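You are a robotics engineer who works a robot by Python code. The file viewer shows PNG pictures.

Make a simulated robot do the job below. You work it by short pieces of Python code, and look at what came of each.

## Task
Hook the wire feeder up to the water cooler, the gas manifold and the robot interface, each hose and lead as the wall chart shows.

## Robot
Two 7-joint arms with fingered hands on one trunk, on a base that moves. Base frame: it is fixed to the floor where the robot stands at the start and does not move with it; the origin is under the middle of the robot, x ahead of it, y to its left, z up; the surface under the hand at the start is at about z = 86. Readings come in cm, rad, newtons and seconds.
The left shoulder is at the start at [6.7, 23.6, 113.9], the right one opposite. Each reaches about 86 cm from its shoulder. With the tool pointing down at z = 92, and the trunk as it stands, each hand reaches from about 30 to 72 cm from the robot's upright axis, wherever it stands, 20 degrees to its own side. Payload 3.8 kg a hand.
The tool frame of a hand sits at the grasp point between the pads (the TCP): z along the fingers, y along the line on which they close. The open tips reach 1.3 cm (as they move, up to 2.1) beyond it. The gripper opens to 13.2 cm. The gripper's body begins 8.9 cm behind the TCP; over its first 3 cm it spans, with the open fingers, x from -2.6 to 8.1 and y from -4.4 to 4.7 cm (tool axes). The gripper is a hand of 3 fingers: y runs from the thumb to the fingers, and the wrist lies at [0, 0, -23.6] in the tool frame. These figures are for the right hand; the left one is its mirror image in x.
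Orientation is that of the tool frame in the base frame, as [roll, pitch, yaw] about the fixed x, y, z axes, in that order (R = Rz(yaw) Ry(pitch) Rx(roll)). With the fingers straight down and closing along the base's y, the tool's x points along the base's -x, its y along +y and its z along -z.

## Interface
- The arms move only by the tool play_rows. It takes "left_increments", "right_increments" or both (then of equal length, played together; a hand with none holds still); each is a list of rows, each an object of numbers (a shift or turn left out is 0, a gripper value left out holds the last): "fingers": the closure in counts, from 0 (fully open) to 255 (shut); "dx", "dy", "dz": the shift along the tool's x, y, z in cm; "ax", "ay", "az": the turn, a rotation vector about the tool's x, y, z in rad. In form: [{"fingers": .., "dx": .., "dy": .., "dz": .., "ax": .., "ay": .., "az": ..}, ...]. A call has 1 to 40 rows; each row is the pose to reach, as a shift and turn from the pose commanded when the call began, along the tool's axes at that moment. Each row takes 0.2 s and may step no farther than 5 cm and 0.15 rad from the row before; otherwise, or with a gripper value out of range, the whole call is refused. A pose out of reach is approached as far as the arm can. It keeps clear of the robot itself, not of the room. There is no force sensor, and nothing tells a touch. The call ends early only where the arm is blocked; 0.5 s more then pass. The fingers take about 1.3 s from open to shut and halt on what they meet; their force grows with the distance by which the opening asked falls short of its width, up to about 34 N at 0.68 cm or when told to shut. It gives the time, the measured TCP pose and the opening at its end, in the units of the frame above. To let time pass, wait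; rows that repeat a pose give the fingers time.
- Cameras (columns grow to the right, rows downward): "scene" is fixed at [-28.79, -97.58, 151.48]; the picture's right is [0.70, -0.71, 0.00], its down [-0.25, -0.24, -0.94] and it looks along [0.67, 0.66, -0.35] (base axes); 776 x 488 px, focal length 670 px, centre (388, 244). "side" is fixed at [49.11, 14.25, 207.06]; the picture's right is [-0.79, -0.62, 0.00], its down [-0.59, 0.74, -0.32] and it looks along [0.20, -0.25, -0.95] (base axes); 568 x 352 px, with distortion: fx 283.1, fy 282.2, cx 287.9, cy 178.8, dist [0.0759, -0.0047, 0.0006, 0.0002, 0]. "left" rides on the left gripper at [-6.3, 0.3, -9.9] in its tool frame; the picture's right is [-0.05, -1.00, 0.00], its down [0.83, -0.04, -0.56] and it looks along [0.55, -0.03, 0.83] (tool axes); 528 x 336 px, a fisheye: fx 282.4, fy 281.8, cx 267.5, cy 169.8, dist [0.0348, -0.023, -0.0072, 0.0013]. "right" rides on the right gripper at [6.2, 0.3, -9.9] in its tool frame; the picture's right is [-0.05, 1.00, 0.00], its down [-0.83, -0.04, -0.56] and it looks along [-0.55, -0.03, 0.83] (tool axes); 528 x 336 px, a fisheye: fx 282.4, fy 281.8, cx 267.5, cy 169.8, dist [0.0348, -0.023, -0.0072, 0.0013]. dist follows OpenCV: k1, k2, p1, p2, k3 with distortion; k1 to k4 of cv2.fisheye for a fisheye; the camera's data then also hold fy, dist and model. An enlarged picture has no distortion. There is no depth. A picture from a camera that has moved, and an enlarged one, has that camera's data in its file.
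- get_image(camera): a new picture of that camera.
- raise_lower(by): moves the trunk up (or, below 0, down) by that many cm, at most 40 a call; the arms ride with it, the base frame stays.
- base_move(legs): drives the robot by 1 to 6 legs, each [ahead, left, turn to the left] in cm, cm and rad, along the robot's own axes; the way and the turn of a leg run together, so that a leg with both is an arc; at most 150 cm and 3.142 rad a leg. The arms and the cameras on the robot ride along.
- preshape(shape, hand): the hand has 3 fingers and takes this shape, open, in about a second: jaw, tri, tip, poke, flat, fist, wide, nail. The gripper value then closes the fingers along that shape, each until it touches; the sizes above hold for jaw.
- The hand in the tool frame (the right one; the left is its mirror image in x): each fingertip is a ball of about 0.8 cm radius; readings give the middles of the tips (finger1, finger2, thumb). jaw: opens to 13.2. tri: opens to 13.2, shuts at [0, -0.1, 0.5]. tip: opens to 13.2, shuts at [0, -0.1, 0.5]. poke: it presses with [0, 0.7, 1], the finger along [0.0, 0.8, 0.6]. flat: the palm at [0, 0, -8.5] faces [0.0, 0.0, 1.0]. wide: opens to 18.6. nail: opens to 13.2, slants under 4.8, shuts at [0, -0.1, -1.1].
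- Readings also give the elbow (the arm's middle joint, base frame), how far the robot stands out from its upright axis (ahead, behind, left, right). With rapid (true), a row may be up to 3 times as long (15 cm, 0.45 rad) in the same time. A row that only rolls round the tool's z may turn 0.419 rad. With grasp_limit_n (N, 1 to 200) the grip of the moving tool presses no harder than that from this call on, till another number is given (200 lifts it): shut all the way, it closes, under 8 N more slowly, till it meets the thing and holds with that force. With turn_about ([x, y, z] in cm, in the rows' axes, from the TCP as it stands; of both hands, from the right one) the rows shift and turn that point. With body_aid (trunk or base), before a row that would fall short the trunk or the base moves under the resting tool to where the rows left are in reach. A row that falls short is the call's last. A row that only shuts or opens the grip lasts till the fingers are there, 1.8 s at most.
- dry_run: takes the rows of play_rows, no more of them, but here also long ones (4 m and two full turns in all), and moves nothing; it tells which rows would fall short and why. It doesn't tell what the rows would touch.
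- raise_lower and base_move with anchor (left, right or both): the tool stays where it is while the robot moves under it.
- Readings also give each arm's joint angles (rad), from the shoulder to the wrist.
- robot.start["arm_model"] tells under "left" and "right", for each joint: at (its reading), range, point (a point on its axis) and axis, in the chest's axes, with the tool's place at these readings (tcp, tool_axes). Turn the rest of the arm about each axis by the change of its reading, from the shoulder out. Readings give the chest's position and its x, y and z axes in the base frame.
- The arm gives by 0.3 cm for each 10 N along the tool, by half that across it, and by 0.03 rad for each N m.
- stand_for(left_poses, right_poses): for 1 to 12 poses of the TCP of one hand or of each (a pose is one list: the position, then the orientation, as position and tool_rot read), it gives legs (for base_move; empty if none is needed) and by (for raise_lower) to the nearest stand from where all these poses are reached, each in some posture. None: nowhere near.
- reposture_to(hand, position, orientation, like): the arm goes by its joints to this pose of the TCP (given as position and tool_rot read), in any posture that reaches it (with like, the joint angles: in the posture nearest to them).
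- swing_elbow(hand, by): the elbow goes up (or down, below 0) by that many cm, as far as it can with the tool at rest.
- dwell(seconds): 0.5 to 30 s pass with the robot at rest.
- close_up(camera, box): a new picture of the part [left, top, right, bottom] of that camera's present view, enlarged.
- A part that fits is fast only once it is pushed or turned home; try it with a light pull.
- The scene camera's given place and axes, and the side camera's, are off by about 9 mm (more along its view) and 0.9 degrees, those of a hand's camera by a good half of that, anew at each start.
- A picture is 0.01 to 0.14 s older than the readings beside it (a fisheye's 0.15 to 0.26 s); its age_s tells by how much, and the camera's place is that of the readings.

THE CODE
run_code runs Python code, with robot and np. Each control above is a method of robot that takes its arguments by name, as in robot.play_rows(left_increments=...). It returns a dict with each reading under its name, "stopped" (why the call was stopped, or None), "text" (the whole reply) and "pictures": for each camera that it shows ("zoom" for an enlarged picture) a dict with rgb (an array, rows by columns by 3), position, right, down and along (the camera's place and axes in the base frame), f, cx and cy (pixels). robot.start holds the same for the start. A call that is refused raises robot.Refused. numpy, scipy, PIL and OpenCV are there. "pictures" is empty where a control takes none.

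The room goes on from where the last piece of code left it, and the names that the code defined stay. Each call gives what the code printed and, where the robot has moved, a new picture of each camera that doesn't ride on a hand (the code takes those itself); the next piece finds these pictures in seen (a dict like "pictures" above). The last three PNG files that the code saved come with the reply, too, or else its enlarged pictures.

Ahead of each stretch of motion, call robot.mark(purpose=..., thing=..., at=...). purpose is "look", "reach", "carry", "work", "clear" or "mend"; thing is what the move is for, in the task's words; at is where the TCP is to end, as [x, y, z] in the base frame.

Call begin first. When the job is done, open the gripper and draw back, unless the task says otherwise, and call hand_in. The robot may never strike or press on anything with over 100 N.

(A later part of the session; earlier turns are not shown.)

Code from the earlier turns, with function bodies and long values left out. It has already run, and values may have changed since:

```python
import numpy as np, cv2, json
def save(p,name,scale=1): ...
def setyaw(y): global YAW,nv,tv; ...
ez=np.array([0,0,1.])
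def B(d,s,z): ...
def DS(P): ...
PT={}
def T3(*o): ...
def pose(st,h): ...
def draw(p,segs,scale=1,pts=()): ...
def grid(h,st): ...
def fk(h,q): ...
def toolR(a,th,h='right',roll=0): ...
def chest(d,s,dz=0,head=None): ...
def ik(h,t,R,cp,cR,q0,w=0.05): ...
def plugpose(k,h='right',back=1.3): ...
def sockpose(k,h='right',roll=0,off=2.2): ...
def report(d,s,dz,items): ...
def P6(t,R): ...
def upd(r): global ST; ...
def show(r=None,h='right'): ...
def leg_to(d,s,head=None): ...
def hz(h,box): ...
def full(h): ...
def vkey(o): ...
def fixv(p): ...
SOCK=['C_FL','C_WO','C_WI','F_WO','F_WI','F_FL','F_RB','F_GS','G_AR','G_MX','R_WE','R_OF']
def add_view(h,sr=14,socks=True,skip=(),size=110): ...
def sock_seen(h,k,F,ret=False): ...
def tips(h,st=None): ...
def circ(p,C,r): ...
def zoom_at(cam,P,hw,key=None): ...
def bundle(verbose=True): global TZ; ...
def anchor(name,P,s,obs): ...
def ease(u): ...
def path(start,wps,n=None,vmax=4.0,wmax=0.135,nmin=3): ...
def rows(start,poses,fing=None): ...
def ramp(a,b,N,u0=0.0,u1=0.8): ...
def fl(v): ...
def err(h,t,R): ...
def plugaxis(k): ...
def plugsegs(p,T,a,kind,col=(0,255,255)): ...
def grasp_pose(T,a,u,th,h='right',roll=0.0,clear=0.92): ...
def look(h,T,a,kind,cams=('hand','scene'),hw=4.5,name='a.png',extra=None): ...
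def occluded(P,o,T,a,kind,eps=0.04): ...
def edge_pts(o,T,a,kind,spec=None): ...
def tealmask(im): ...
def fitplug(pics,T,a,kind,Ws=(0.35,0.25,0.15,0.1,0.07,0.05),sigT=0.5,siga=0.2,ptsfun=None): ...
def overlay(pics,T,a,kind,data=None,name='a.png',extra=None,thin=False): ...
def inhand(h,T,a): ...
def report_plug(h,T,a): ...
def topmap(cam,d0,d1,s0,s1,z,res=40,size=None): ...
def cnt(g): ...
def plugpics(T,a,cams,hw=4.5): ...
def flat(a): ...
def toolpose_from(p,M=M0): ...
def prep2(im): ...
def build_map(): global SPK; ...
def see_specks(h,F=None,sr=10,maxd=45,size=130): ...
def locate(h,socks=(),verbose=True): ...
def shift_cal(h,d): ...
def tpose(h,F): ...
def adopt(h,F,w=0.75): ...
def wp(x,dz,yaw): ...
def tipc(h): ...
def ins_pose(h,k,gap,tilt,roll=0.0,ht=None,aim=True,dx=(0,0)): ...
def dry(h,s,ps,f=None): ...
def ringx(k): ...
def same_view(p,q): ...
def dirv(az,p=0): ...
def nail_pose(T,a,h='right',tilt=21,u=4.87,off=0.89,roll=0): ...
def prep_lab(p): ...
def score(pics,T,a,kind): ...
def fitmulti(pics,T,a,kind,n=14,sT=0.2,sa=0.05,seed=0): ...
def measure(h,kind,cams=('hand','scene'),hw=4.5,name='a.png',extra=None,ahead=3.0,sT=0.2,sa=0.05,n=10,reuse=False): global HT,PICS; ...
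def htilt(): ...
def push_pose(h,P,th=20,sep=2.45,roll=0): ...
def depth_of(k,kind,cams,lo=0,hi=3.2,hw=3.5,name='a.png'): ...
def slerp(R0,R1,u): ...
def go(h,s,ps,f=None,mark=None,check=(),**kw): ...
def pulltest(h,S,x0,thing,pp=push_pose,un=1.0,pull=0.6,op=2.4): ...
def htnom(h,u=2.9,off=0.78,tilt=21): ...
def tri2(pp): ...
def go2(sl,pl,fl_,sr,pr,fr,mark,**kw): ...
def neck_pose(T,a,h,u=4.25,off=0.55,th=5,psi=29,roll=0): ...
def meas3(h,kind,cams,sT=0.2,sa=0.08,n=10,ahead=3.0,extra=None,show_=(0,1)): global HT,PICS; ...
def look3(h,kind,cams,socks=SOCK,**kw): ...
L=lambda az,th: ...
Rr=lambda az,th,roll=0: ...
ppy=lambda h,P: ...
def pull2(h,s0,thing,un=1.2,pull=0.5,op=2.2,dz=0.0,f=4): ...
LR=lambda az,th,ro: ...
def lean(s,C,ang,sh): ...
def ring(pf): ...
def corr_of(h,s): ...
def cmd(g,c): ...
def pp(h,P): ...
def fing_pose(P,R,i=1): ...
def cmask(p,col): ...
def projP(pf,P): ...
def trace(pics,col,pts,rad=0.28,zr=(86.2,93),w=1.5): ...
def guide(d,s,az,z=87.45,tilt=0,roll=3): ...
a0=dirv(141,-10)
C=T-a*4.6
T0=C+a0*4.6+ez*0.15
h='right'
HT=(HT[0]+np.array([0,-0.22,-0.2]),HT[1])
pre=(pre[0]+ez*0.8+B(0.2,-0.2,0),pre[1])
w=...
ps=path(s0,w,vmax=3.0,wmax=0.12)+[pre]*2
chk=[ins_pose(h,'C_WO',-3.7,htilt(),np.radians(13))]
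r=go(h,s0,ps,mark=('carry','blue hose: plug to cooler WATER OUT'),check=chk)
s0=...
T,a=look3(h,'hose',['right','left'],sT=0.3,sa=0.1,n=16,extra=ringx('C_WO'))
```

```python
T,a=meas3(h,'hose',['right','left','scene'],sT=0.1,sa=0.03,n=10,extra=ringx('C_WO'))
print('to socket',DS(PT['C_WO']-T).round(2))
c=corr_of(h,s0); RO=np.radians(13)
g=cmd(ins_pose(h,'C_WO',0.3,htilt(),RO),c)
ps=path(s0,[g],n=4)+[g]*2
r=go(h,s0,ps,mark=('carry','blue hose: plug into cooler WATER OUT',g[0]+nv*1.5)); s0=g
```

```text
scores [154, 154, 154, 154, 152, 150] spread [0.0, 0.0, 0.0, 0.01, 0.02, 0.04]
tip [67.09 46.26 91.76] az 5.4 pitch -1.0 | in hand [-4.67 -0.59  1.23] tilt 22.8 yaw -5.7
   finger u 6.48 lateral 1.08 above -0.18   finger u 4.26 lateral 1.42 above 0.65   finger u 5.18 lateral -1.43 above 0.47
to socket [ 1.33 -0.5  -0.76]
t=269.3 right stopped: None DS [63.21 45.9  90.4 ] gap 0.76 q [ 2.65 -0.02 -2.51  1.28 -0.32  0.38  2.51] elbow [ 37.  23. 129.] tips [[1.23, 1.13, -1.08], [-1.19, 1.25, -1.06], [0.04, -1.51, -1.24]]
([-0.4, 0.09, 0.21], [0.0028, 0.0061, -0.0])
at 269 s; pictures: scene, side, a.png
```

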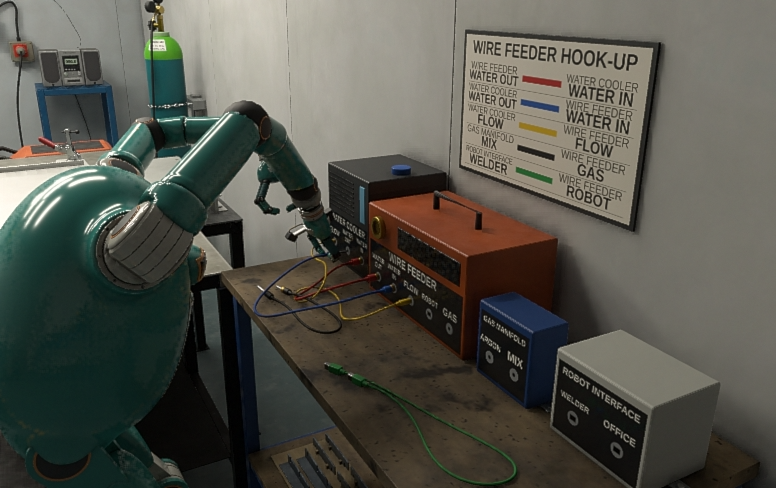

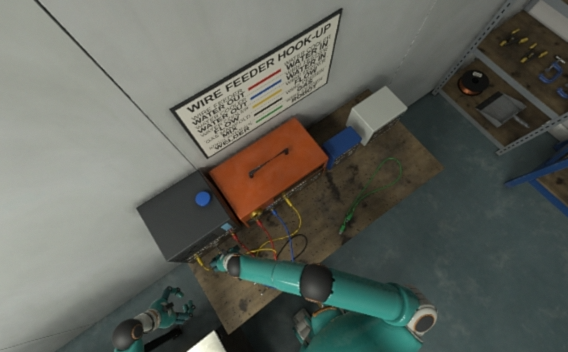

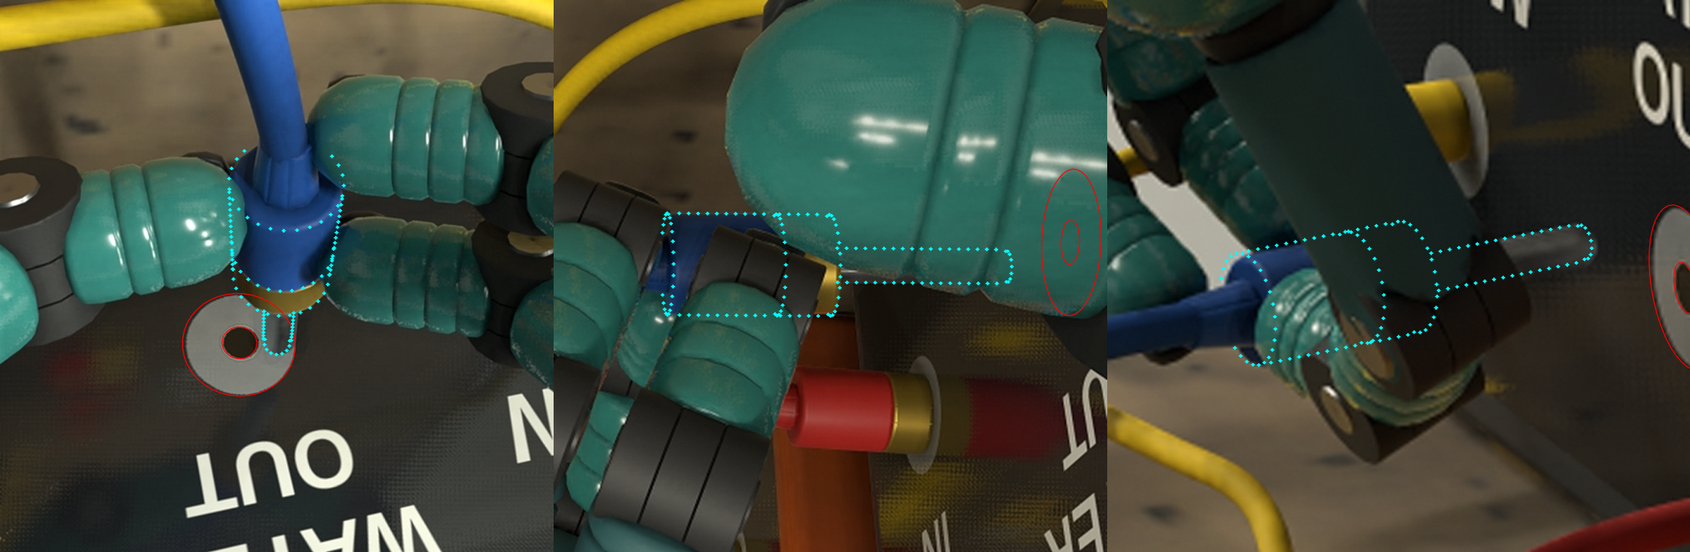

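```python
T,a=look3(h,'hose',['right','left','scene'],sT=0.12,sa=0.04,extra=ringx('C_WO'))
print('to socket',DS(PT['C_WO']-T).round(2))
```

```text
picture - reading [ 0.13  0.1  -0.  ] [-0.0006 -0.0016  0.0005]
scores [123, 117, 117, 116, 116, 116] spread [0.0, 0.04, 0.04, 0.04, 0.04, 0.05]
tip [68.23 45.79 91.06] az 0.4 pitch 1.8 | in hand [-4.78 -0.51  1.24] tilt 20.8 yaw -4.7
   finger u 6.56 lateral 1.10 above -0.00   finger u 4.31 lateral 1.40 above 0.78   finger u 5.29 lateral -1.44 above 0.61
to socket [ 0.19 -0.03 -0.06]
at 272 s; pictures: a.png
```

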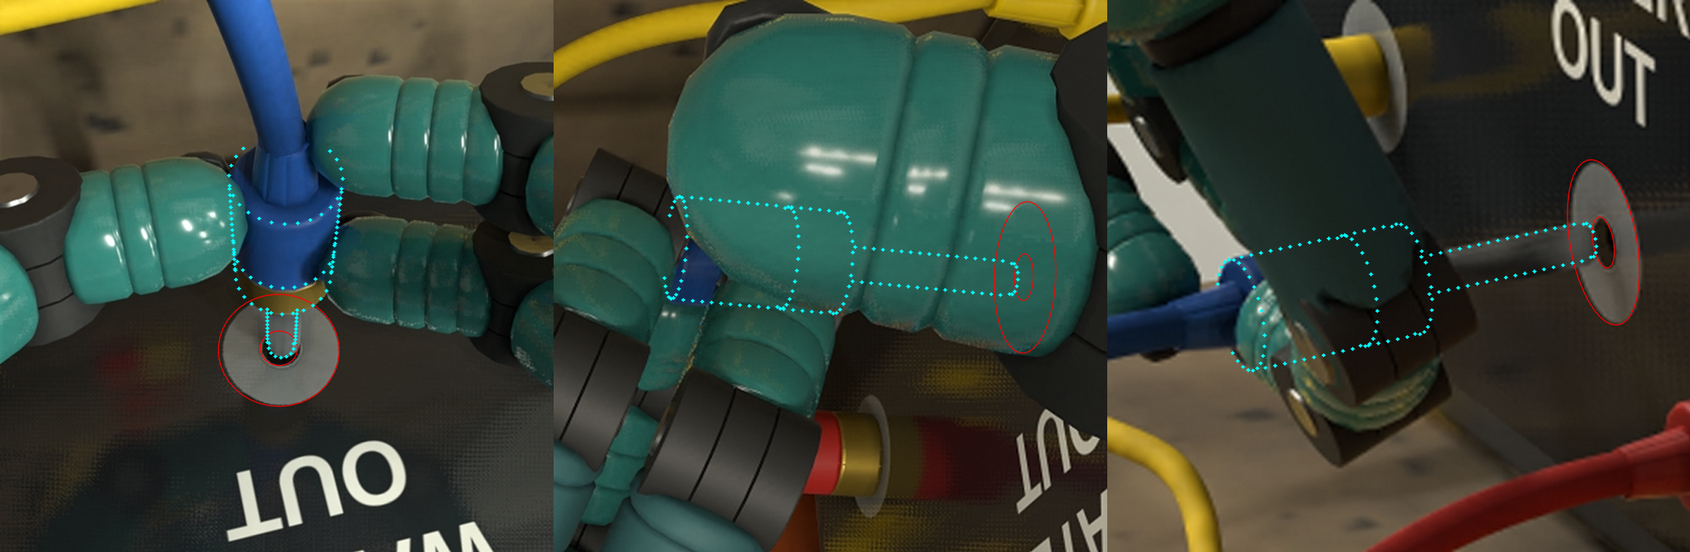

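```python
h='right'
ps=[(s0[0]+nv*x-ez*0.04-tv*0.04,s0[1]) for x in (0.25,0.55,0.9,1.25,1.55,1.65,1.65)]
r=go(h,s0,ps,mark=('work','blue hose: plug into cooler WATER OUT')); s0=ps[-1]
```

```text
t=276.2 right stopped: None DS [64.66 45.84 90.31] gap 0.79 q [ 2.6  -0.02 -2.51  1.21 -0.32  0.42  2.48] elbow [ 38.  23. 128.] tips [[1.23, 1.13, -1.08], [-1.19, 1.25, -1.06], [0.04, -1.51, -1.24]]
([-0.6, 0.07, 0.16], [0.0028, 0.0071, -0.0])
at 276 s; pictures: scene, side
```

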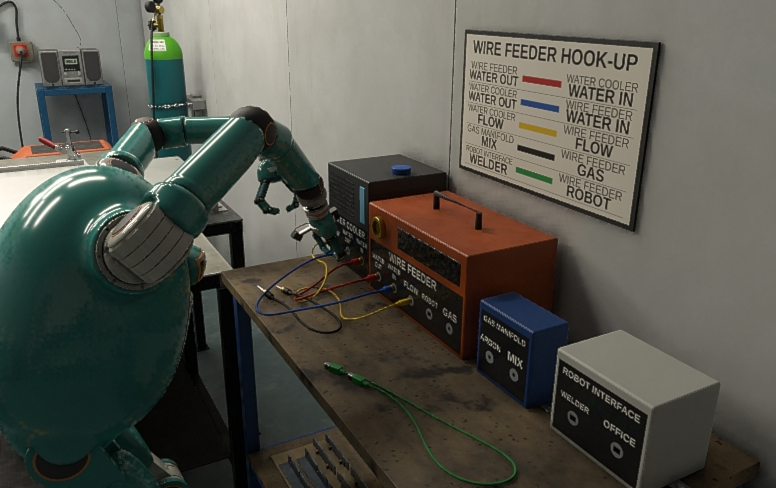

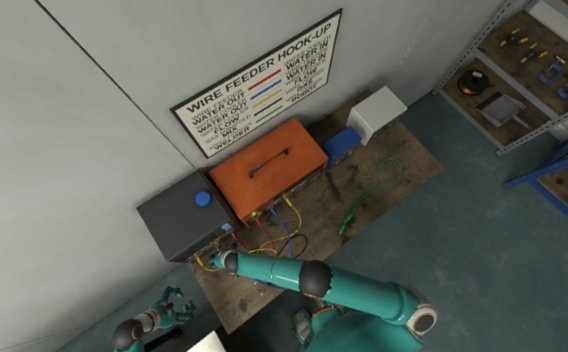

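```python
T,a=look3(h,'hose',['right','scene'],sT=0.2,sa=0.04,n=6,extra=ringx('C_WO'))
print('to socket',DS(PT['C_WO']-T).round(2),err(h,*s0))
```

```text
picture - reading [0.08 0.17 0.03] [-0.0017 -0.002   0.0012]
scores [109, 107, 107, 106, 105, 105] spread [0.0, 0.07, 0.1, 0.03, 0.08, 0.05]
tip [69.59 45.87 90.84] az 1.4 pitch -0.3 | in hand [-4.68 -0.45  1.38] tilt 23.1 yaw -4.2
   finger u 6.50 lateral 1.10 above -0.08   finger u 4.28 lateral 1.38 above 0.76   finger u 5.28 lateral -1.45 above 0.55
to socket [-1.17 -0.11  0.16] ([-0.54, 0.19, 0.18], [0.0028, 0.0071, -0.0])
at 276 s; pictures: a.png
```

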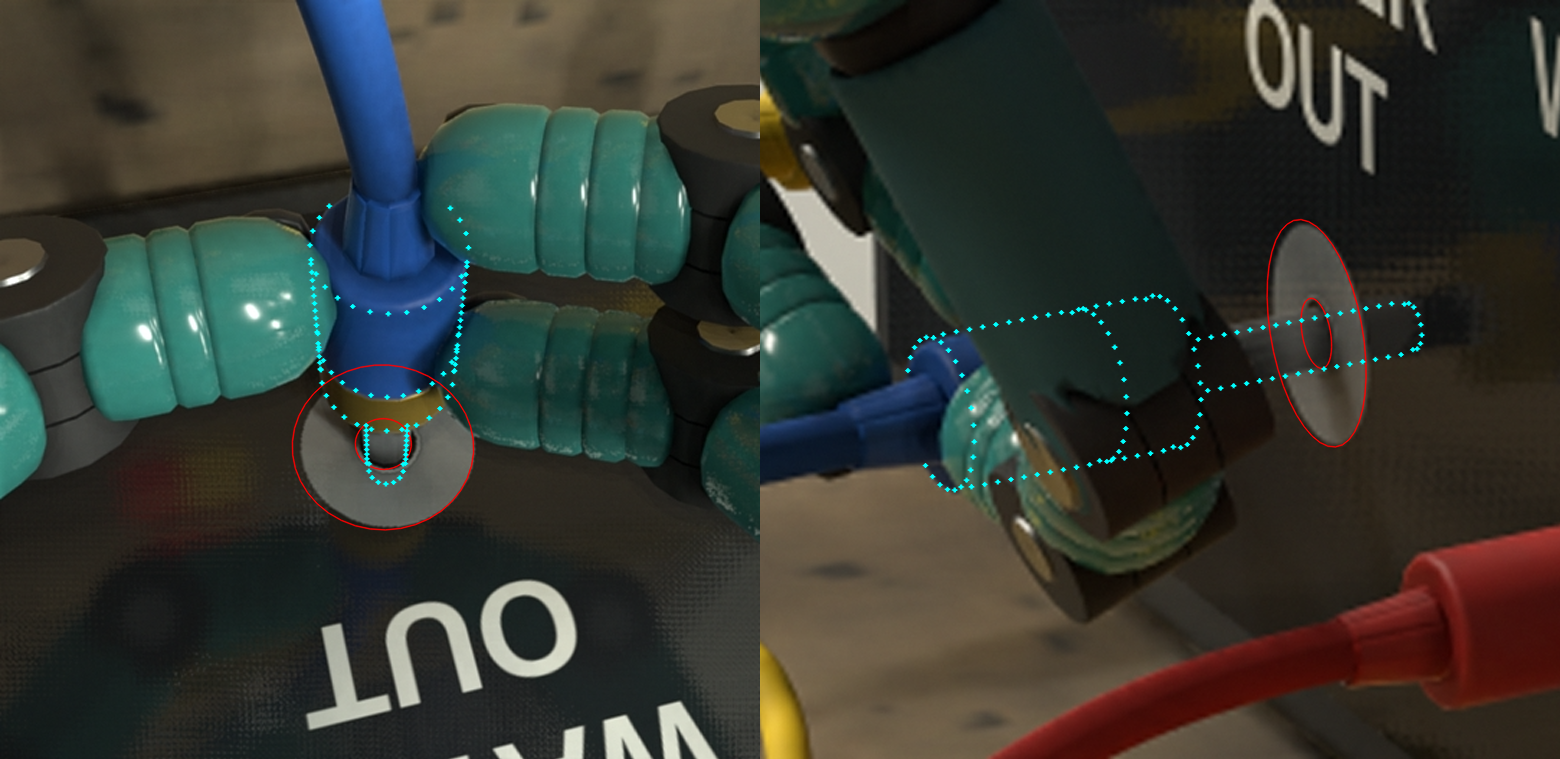

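```python
h='right'; S=PT['C_WO']; cc=B(0.3,-0.2,-0.15)
def pp(h,P): t,R=push_pose(h,P,roll=13); return t+cc,R
s1=(s0[0]-nv*0.2,s0[1])
g=pp(h,S+nv*(1.1-6.5))
ps=[s1,s1]+path(s1,[g],n=5)+[g]
r=go(h,s0,ps,[None,cnt(2.3)]+[cnt(2.3)]*6,mark=('reach','blue plug: fingertips behind it'),check=[pp(h,S-nv*2.1)],grasp_limit_n=25)
if r: s0=g
```

```text
t=278.8 right stopped: None DS [62.93 45.95 89.73] gap 2.31 q [ 2.55  0.05 -2.37  1.23 -0.64  0.5   2.27] elbow [ 39.  22. 128.] tips [[1.2, 1.99, -1.09], [-1.17, 1.99, -1.11], [0.03, -2.15, -1.22]]
([-0.27, 0.37, 0.16], [0.0088, 0.0002, -0.0])
at 279 s; pictures: scene, side
```

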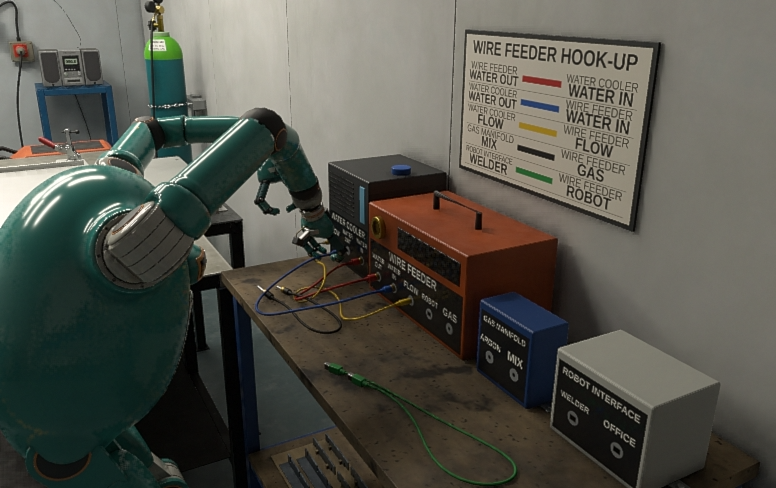

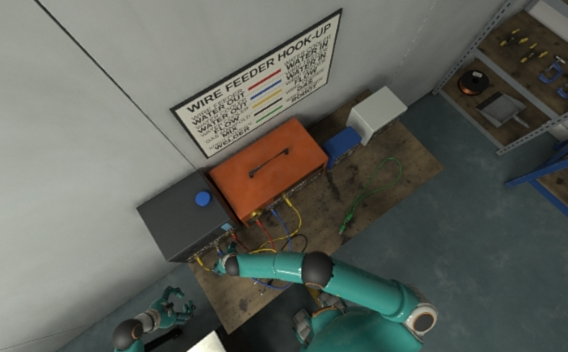

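```python
HT=inhand(h,S+nv*1.1,nv); T,a=look3(h,'hose',['right','scene'],sT=0.15,sa=0.05,n=6,extra=tipc(h))
print('to socket',DS(S-T).round(2),err(h,*s0),[DS(x).round(2) for x in tips(h)],DS(S).round(2))
```

```text
picture - reading [-0.   -0.05 -0.03] [-0.0056 -0.0019  0.0015]
scores [135, 134, 134, 134, 133, 131] spread [0.0, 0.01, 0.0, 0.01, 0.03, 0.05]
tip [69.64 45.92 90.9 ] az 1.1 pitch 0.7 | in hand [-5.99 -3.04  1.21] tilt 21.9 yaw -26.3
   finger u 8.98 lateral 1.05 above -0.69   finger u 7.01 lateral 1.92 above -0.02   finger u 6.21 lateral -1.87 above 0.36
to socket [-1.23 -0.16  0.1 ] ([-0.27, 0.33, 0.14], [0.0088, 0.0002, -0.0]) [array([60.65, 46.95, 90.3 ]), array([62.59, 47.91, 91.28]), array([63.47, 43.73, 90.72])] [68.42 45.76 91.  ]
at 279 s; pictures: a.png
```

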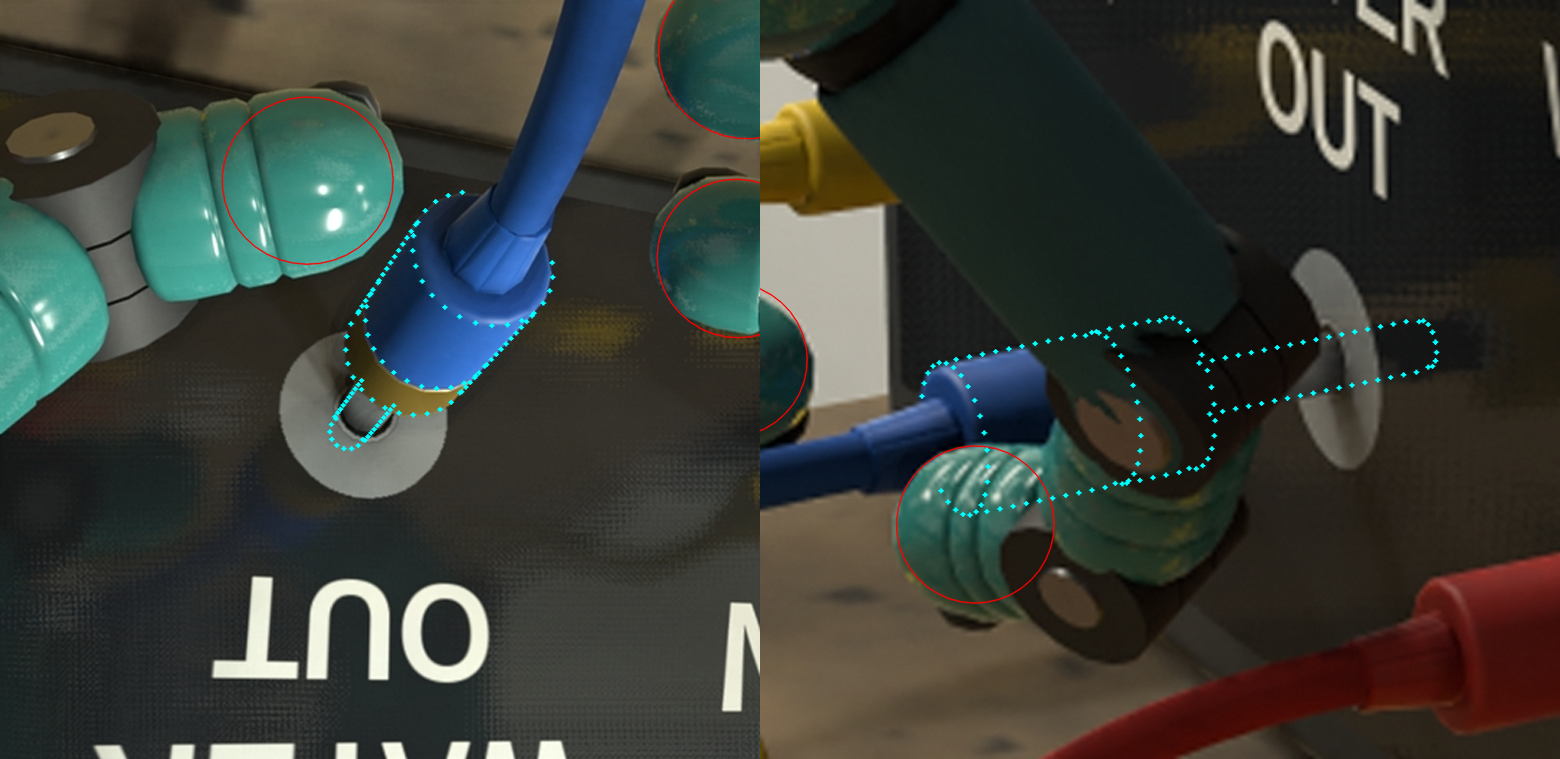

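```python
h='right'; cc=B(0.3,-0.25,-0.17)
g=pp(h,S+nv*(1.1-6.5))
ps=[g,g]+[pp(h,S+nv*x) for x in (-5.0,-4.5,-4.0,-3.5,-3.0,-2.6,-2.3,-2.15,-2.15,-2.15)]
r=go(h,s0,ps,[cnt(0.5)]*len(ps),mark=('work','blue hose: push plug home in cooler WATER OUT'),grasp_limit_n=25); s0=ps[-1]
```

```text
t=282.3 right stopped: None DS [65.79 45.77 89.51] gap 0.65 q [ 2.44  0.07 -2.31  1.08 -0.7   0.61  2.21] elbow [ 41.  21. 125.] tips [[1.18, 1.11, -1.02], [-1.17, 1.21, -0.99], [0.11, -1.2, -1.17]]
([-0.66, 0.24, -0.04], [0.0041, 0.0035, -0.0002])
at 282 s; pictures: scene, side
```

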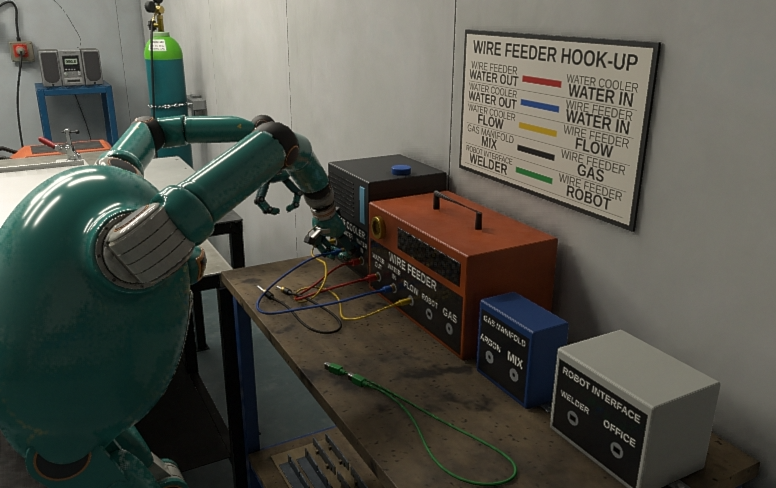

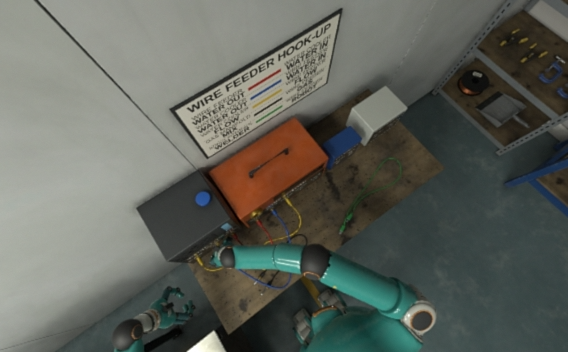

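```python
F=locate('right',socks=SOCK); adopt('right',F); locate('left')
x=depth_of('C_WO','hose',['right','left','scene'],lo=1.5,hi=3.2); print(err(h,*s0),[DS(x).round(2) for x in tips(h)])
```

```text
located right specks 8 socks 0 inliers 8 med 0.42 corr [-0.027, 0.1721, -0.0039, -0.0008, -0.0017, 0.0]
picture - reading [ 0.1   0.06 -0.06] [-0.0024  0.001   0.0017]
located left specks 47 socks 0 inliers 47 med 0.39 corr [-0.0698, -0.061, 0.0126, 0.0, 0.002, 0.0011]
right depth 1.84 score 60
left depth 2.16 score 11
scene depth 1.82 score 50
depth 1.82 of 2.87
([-0.58, 0.28, -0.09], [0.0041, 0.0035, -0.0002]) [array([64.04, 46.1 , 89.97]), array([65.94, 47.15, 90.89]), array([65.93, 44.45, 90.45])]
at 282 s; pictures: a.png
```

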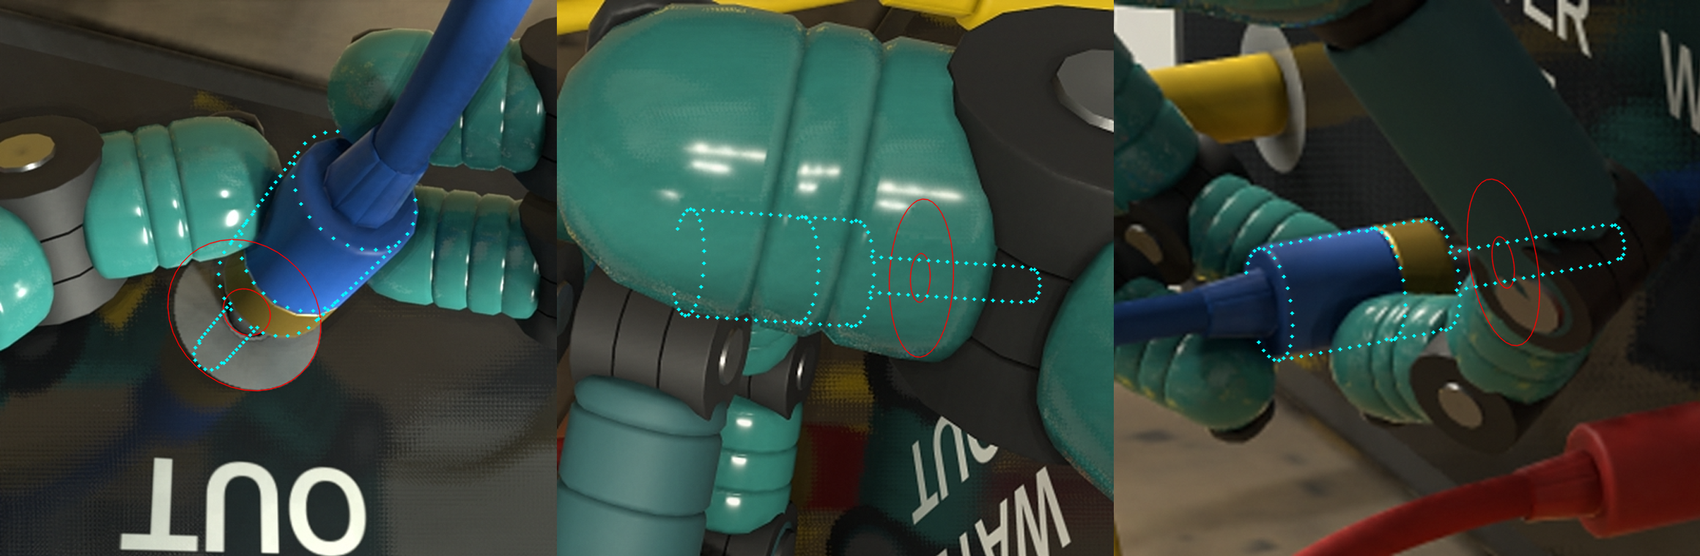

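```python
h='right'; cc=B(0.3,-0.27,0.2)
g=pp(h,S+nv*(1.82-6.45))
s1=(s0[0]-nv*0.3,s0[1])
ps=[s1,s1]+path(s1,[g],n=4)+[g]
r=go(h,s0,ps,[cnt(2.3)]*len(ps),mark=('mend','blue plug: fingertips behind it again'),grasp_limit_n=25); s0=g
r=go(h,s0,[g,g,pp(h,S+nv*(1.82-6.1))],[cnt(0.45)]*3); s0=pp(h,S+nv*(1.82-6.1))
```

```text
t=284.1 right stopped: None DS [63.63 45.71 89.93] gap 2.4 q [ 2.5   0.08 -2.31  1.2  -0.76  0.55  2.31] elbow [ 41.  20. 128.] tips [[1.26, 1.96, -1.09], [-1.18, 1.92, -1.17], [0.04, -2.08, -1.17]]
([-0.34, 0.2, 0.01], [0.005, 0.0017, -0.0002])
t=285.9 right stopped: None DS [63.83 45.68 90.02] gap 0.46 q [ 2.49  0.08 -2.3   1.19 -0.75  0.56  2.3 ] elbow [ 41.  20. 127.] tips [[1.23, 1.1, -1.01], [-1.19, 1.0, -1.12], [0.0, -1.13, -1.31]]
([-0.49, 0.17, 0.1], [0.0045, 0.0026, -0.0002])
at 286 s; pictures: scene, side
```

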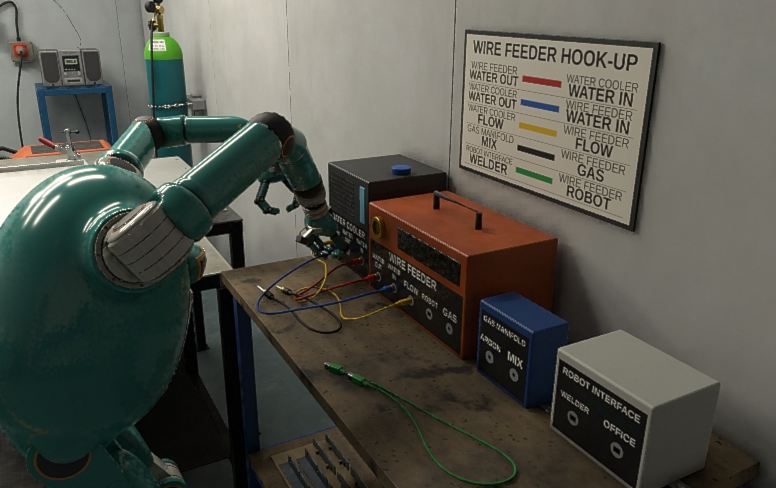

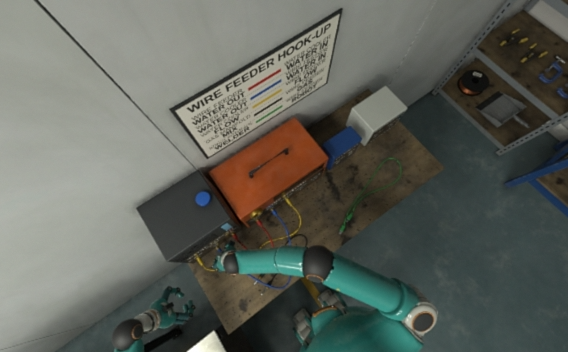

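```python
F=locate('right',socks=SOCK); adopt('right',F)
x=depth_of('C_WO','hose',['right','scene'],lo=1.5,hi=3.2); print(err(h,*s0),[DS(x-S).round(2) for x in tips(h)])
```

```text
located right specks 11 socks 0 inliers 11 med 0.41 corr [0.0513, 0.0415, -0.0742, -0.0002, -0.0009, -0.0008]
picture - reading [-0.06  0.08 -0.02] [-0.0021 -0.0012  0.0002]
right depth 1.62 score 60
scene depth 2.24 score 44
depth 1.96 of 2.87
([-0.53, 0.23, 0.08], [0.0045, 0.0026, -0.0002]) [array([-6.49,  0.24, -0.52]), array([-4.5 ,  1.11,  0.54]), array([-4.56, -1.3 ,  0.16])]
at 286 s; pictures: a.png
```

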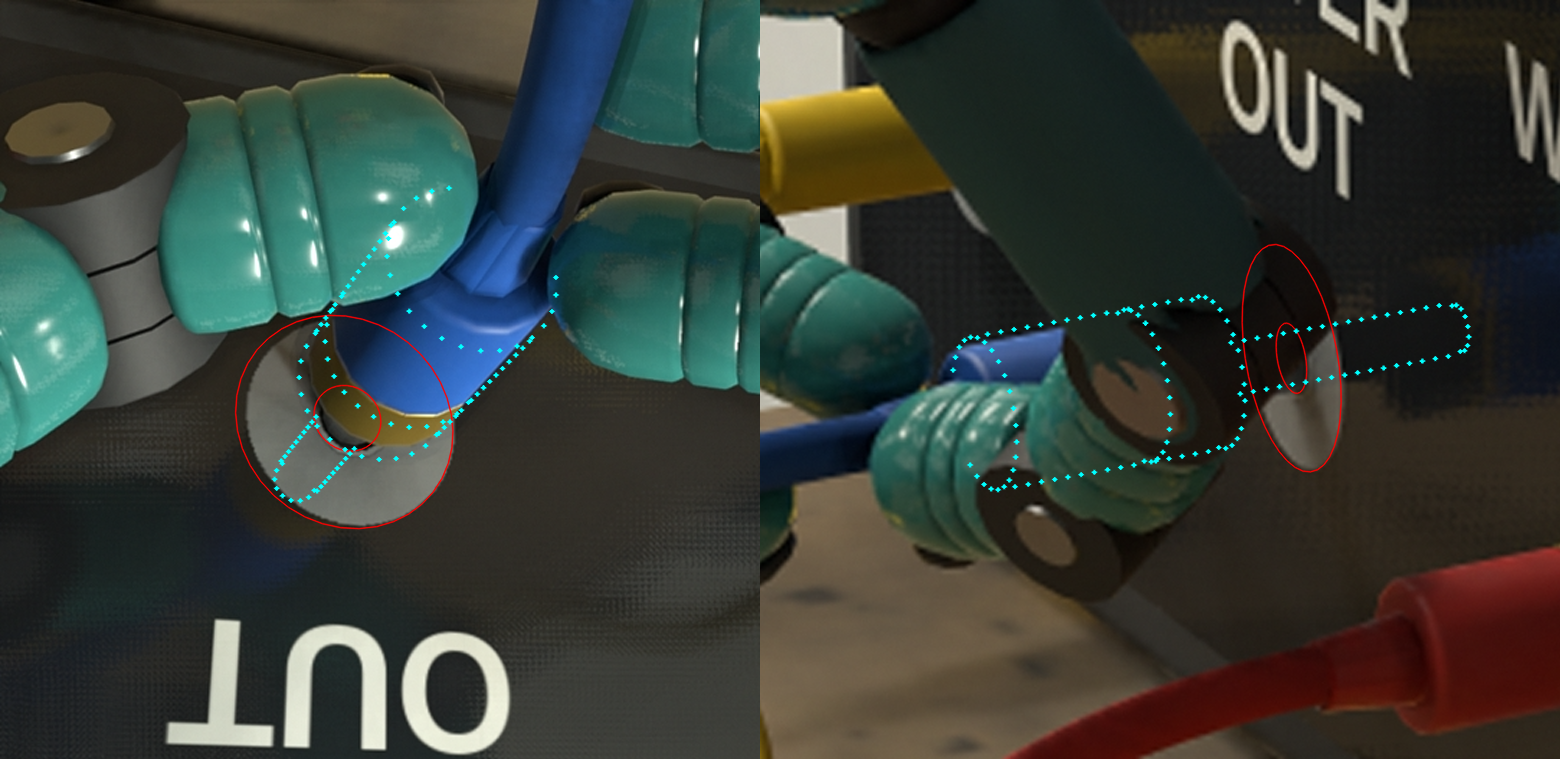

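```python
h='right'; cc=B(0.3,-0.22,0.1)
ps=[pp(h,S+nv*x) for x in (-4.1,-3.7,-3.3,-2.95,-2.65,-2.4,-2.4,-2.4)]
r=go(h,s0,ps,mark=('work','blue hose: push plug home in cooler WATER OUT'),grasp_limit_n=25); s0=ps[-1]
```

```text
t=287.8 right stopped: None DS [65.29 45.7  89.91] gap 0.57 q [ 2.44  0.08 -2.29  1.1  -0.75  0.61  2.25] elbow [ 41.  20. 126.] tips [[1.25, 1.11, -1.08], [-1.16, 1.11, -1.18], [0.04, -1.05, -1.13]]
([-0.91, 0.14, 0.09], [-0.0005, 0.0045, -0.0028])
at 288 s; pictures: scene, side
```

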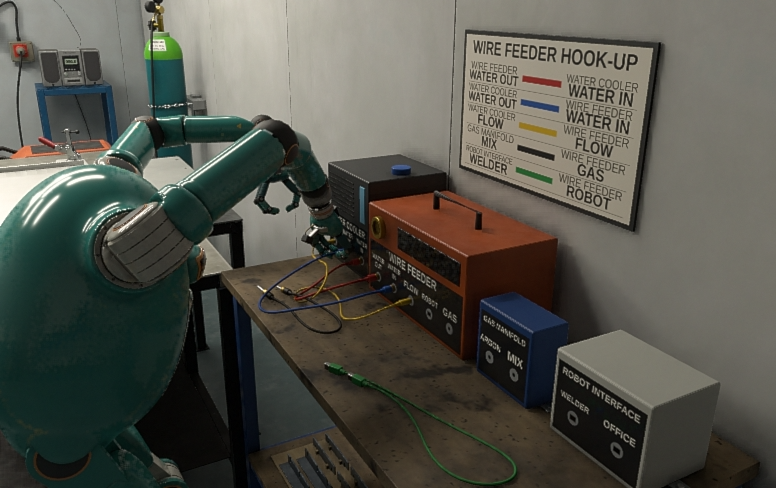

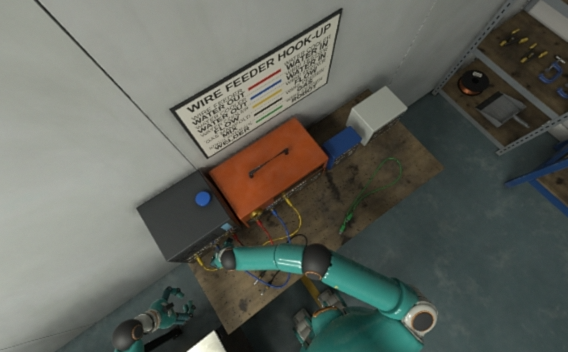

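```python
F=locate('right',socks=SOCK); adopt('right',F)
x=depth_of('C_WO','hose',['right','scene'],lo=1.7,hi=3.1); print(err(h,*s0),[DS(x-S).round(2) for x in tips(h)])
```

```text
located right specks 11 socks 0 inliers 11 med 0.66 corr [0.0195, 0.1528, -0.067, -0.0004, -0.0037, -0.0011]
picture - reading [ 0.    0.14 -0.07] [-0.0003 -0.0025  0.0011]
right depth 2.82 score 55
scene depth 2.64 score 31
depth 2.72 of 2.87
([-0.91, 0.24, 0.03], [-0.0005, 0.0045, -0.0028]) [array([-5.03,  0.29, -0.61]), array([-3.08,  1.26,  0.44]), array([-3.06, -1.14, -0.16])]
at 288 s; pictures: a.png
```

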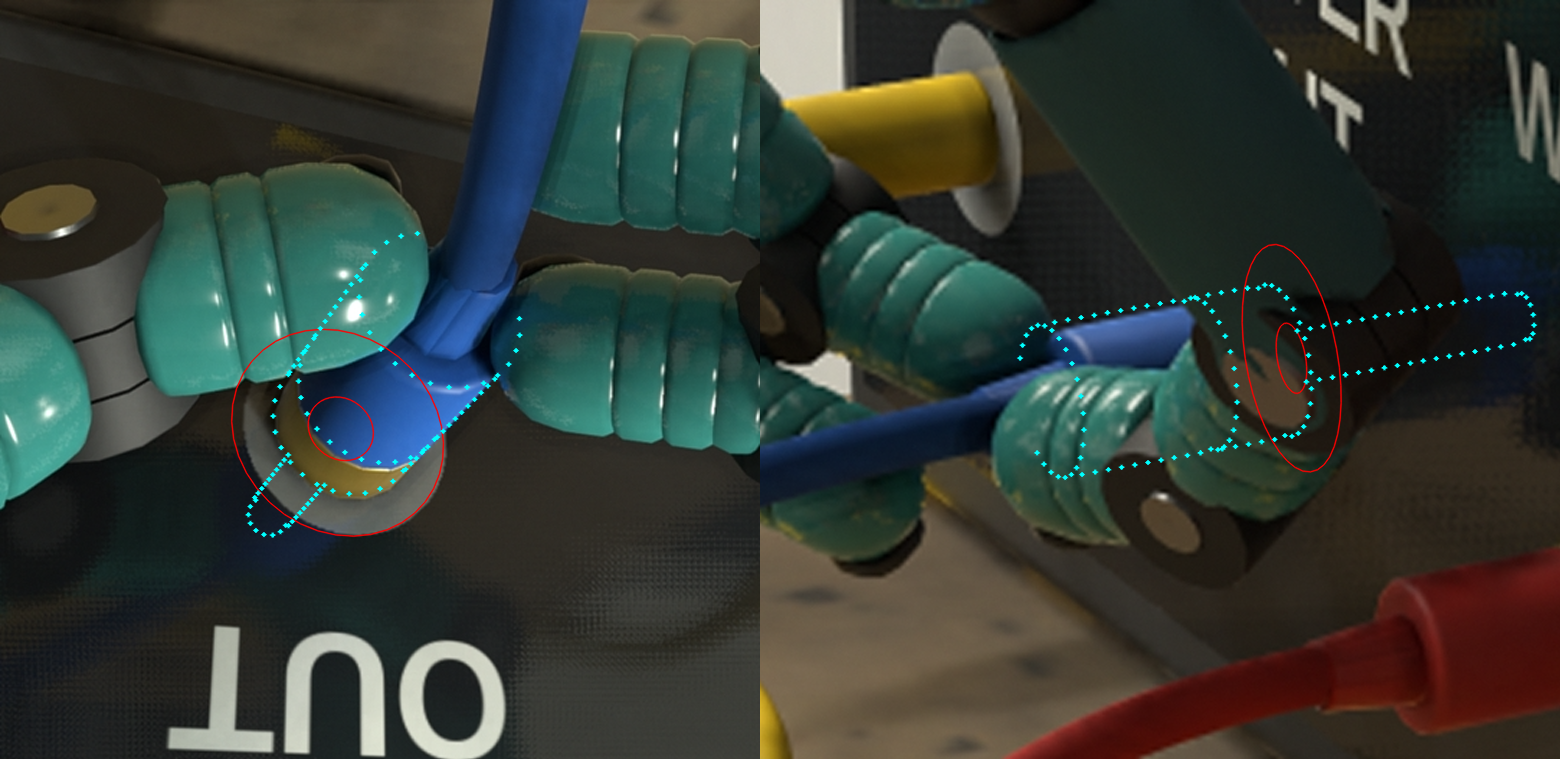

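```python
ps=[pp(h,S+nv*x) for x in (-2.2,-2.2,-2.2)]
r=go(h,s0,ps)
cc0=cc.copy()
pulltest(h,S,-2.2,'blue hose in cooler WATER OUT',pp=pp,un=0.95,pull=0.6,op=2.6)
s0=pp(h,S+nv*(-2.2-0.95-0.6))
```

```text
t=288.6 right stopped: None DS [65.31 45.7  89.9 ] gap 0.5 q [ 2.44  0.08 -2.29  1.09 -0.75  0.62  2.25] elbow [ 41.  20. 126.] tips [[1.23, 1.01, -1.1], [-1.16, 1.11, -1.18], [0.04, -1.05, -1.13]]
([-1.09, 0.13, 0.08], [0.0006, 0.0063, -0.0])
t=290.0 right stopped: None DS [64.98 45.69 89.85] gap 0.1 q [ 2.46  0.08 -2.3   1.14 -0.75  0.58  2.28] elbow [ 41.  20. 127.] tips [[1.2, 1.06, -0.97], [-1.16, 0.89, -1.07], [0.09, -0.91, -1.11]]
([0.13, 0.13, 0.03], [0.0054, 0.0008, -0.0012])
t=291.1 right stopped: None DS [64.55 45.82 89.82] gap 2.49 q [ 2.47  0.08 -2.3   1.15 -0.75  0.58  2.28] elbow [ 41.  20. 127.] tips [[1.23, 2.11, -1.05], [-1.22, 2.09, -1.11], [0.08, -2.29, -1.03]]
([-0.3, 0.26, -0.0], [0.0062, 0.0012, 0.0002])
at 291 s; pictures: scene, side
```

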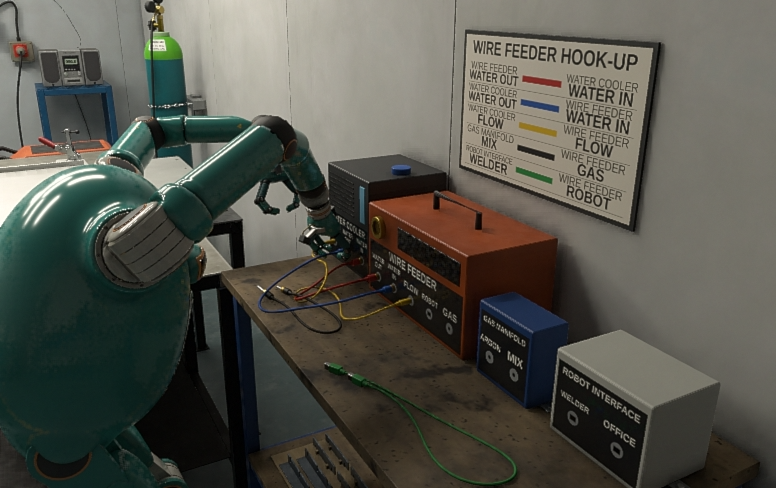

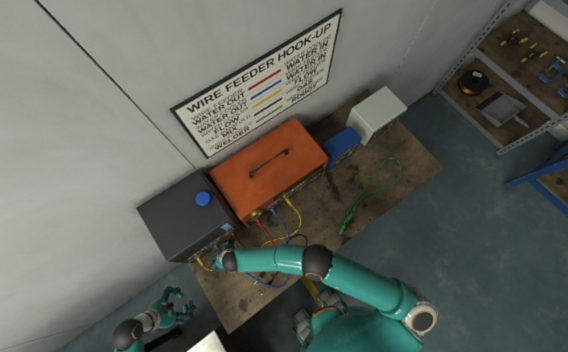

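```python
F=locate('right',socks=SOCK); adopt('right',F)
x=depth_of('C_WO','hose',['right','scene'],lo=2.3,hi=3.1)
p=zoom_at('scene',B(50,32,88),18); save(p,'b.png',2)
im=topmap('side',70,34,58,8,88,res=26); save(im,'c.png')
```

```text
located right specks 12 socks 0 inliers 12 med 0.65 corr [-0.0324, 0.1538, 0.0324, -0.0, -0.0018, -0.0016]
picture - reading [0.05 0.01 0.09] [-0.0039  0.0011  0.0007]
right depth 2.82 score 77
scene depth 2.90 score 33
depth 2.90 of 2.87
at 291 s; pictures: a.png, b.png, c.png
```

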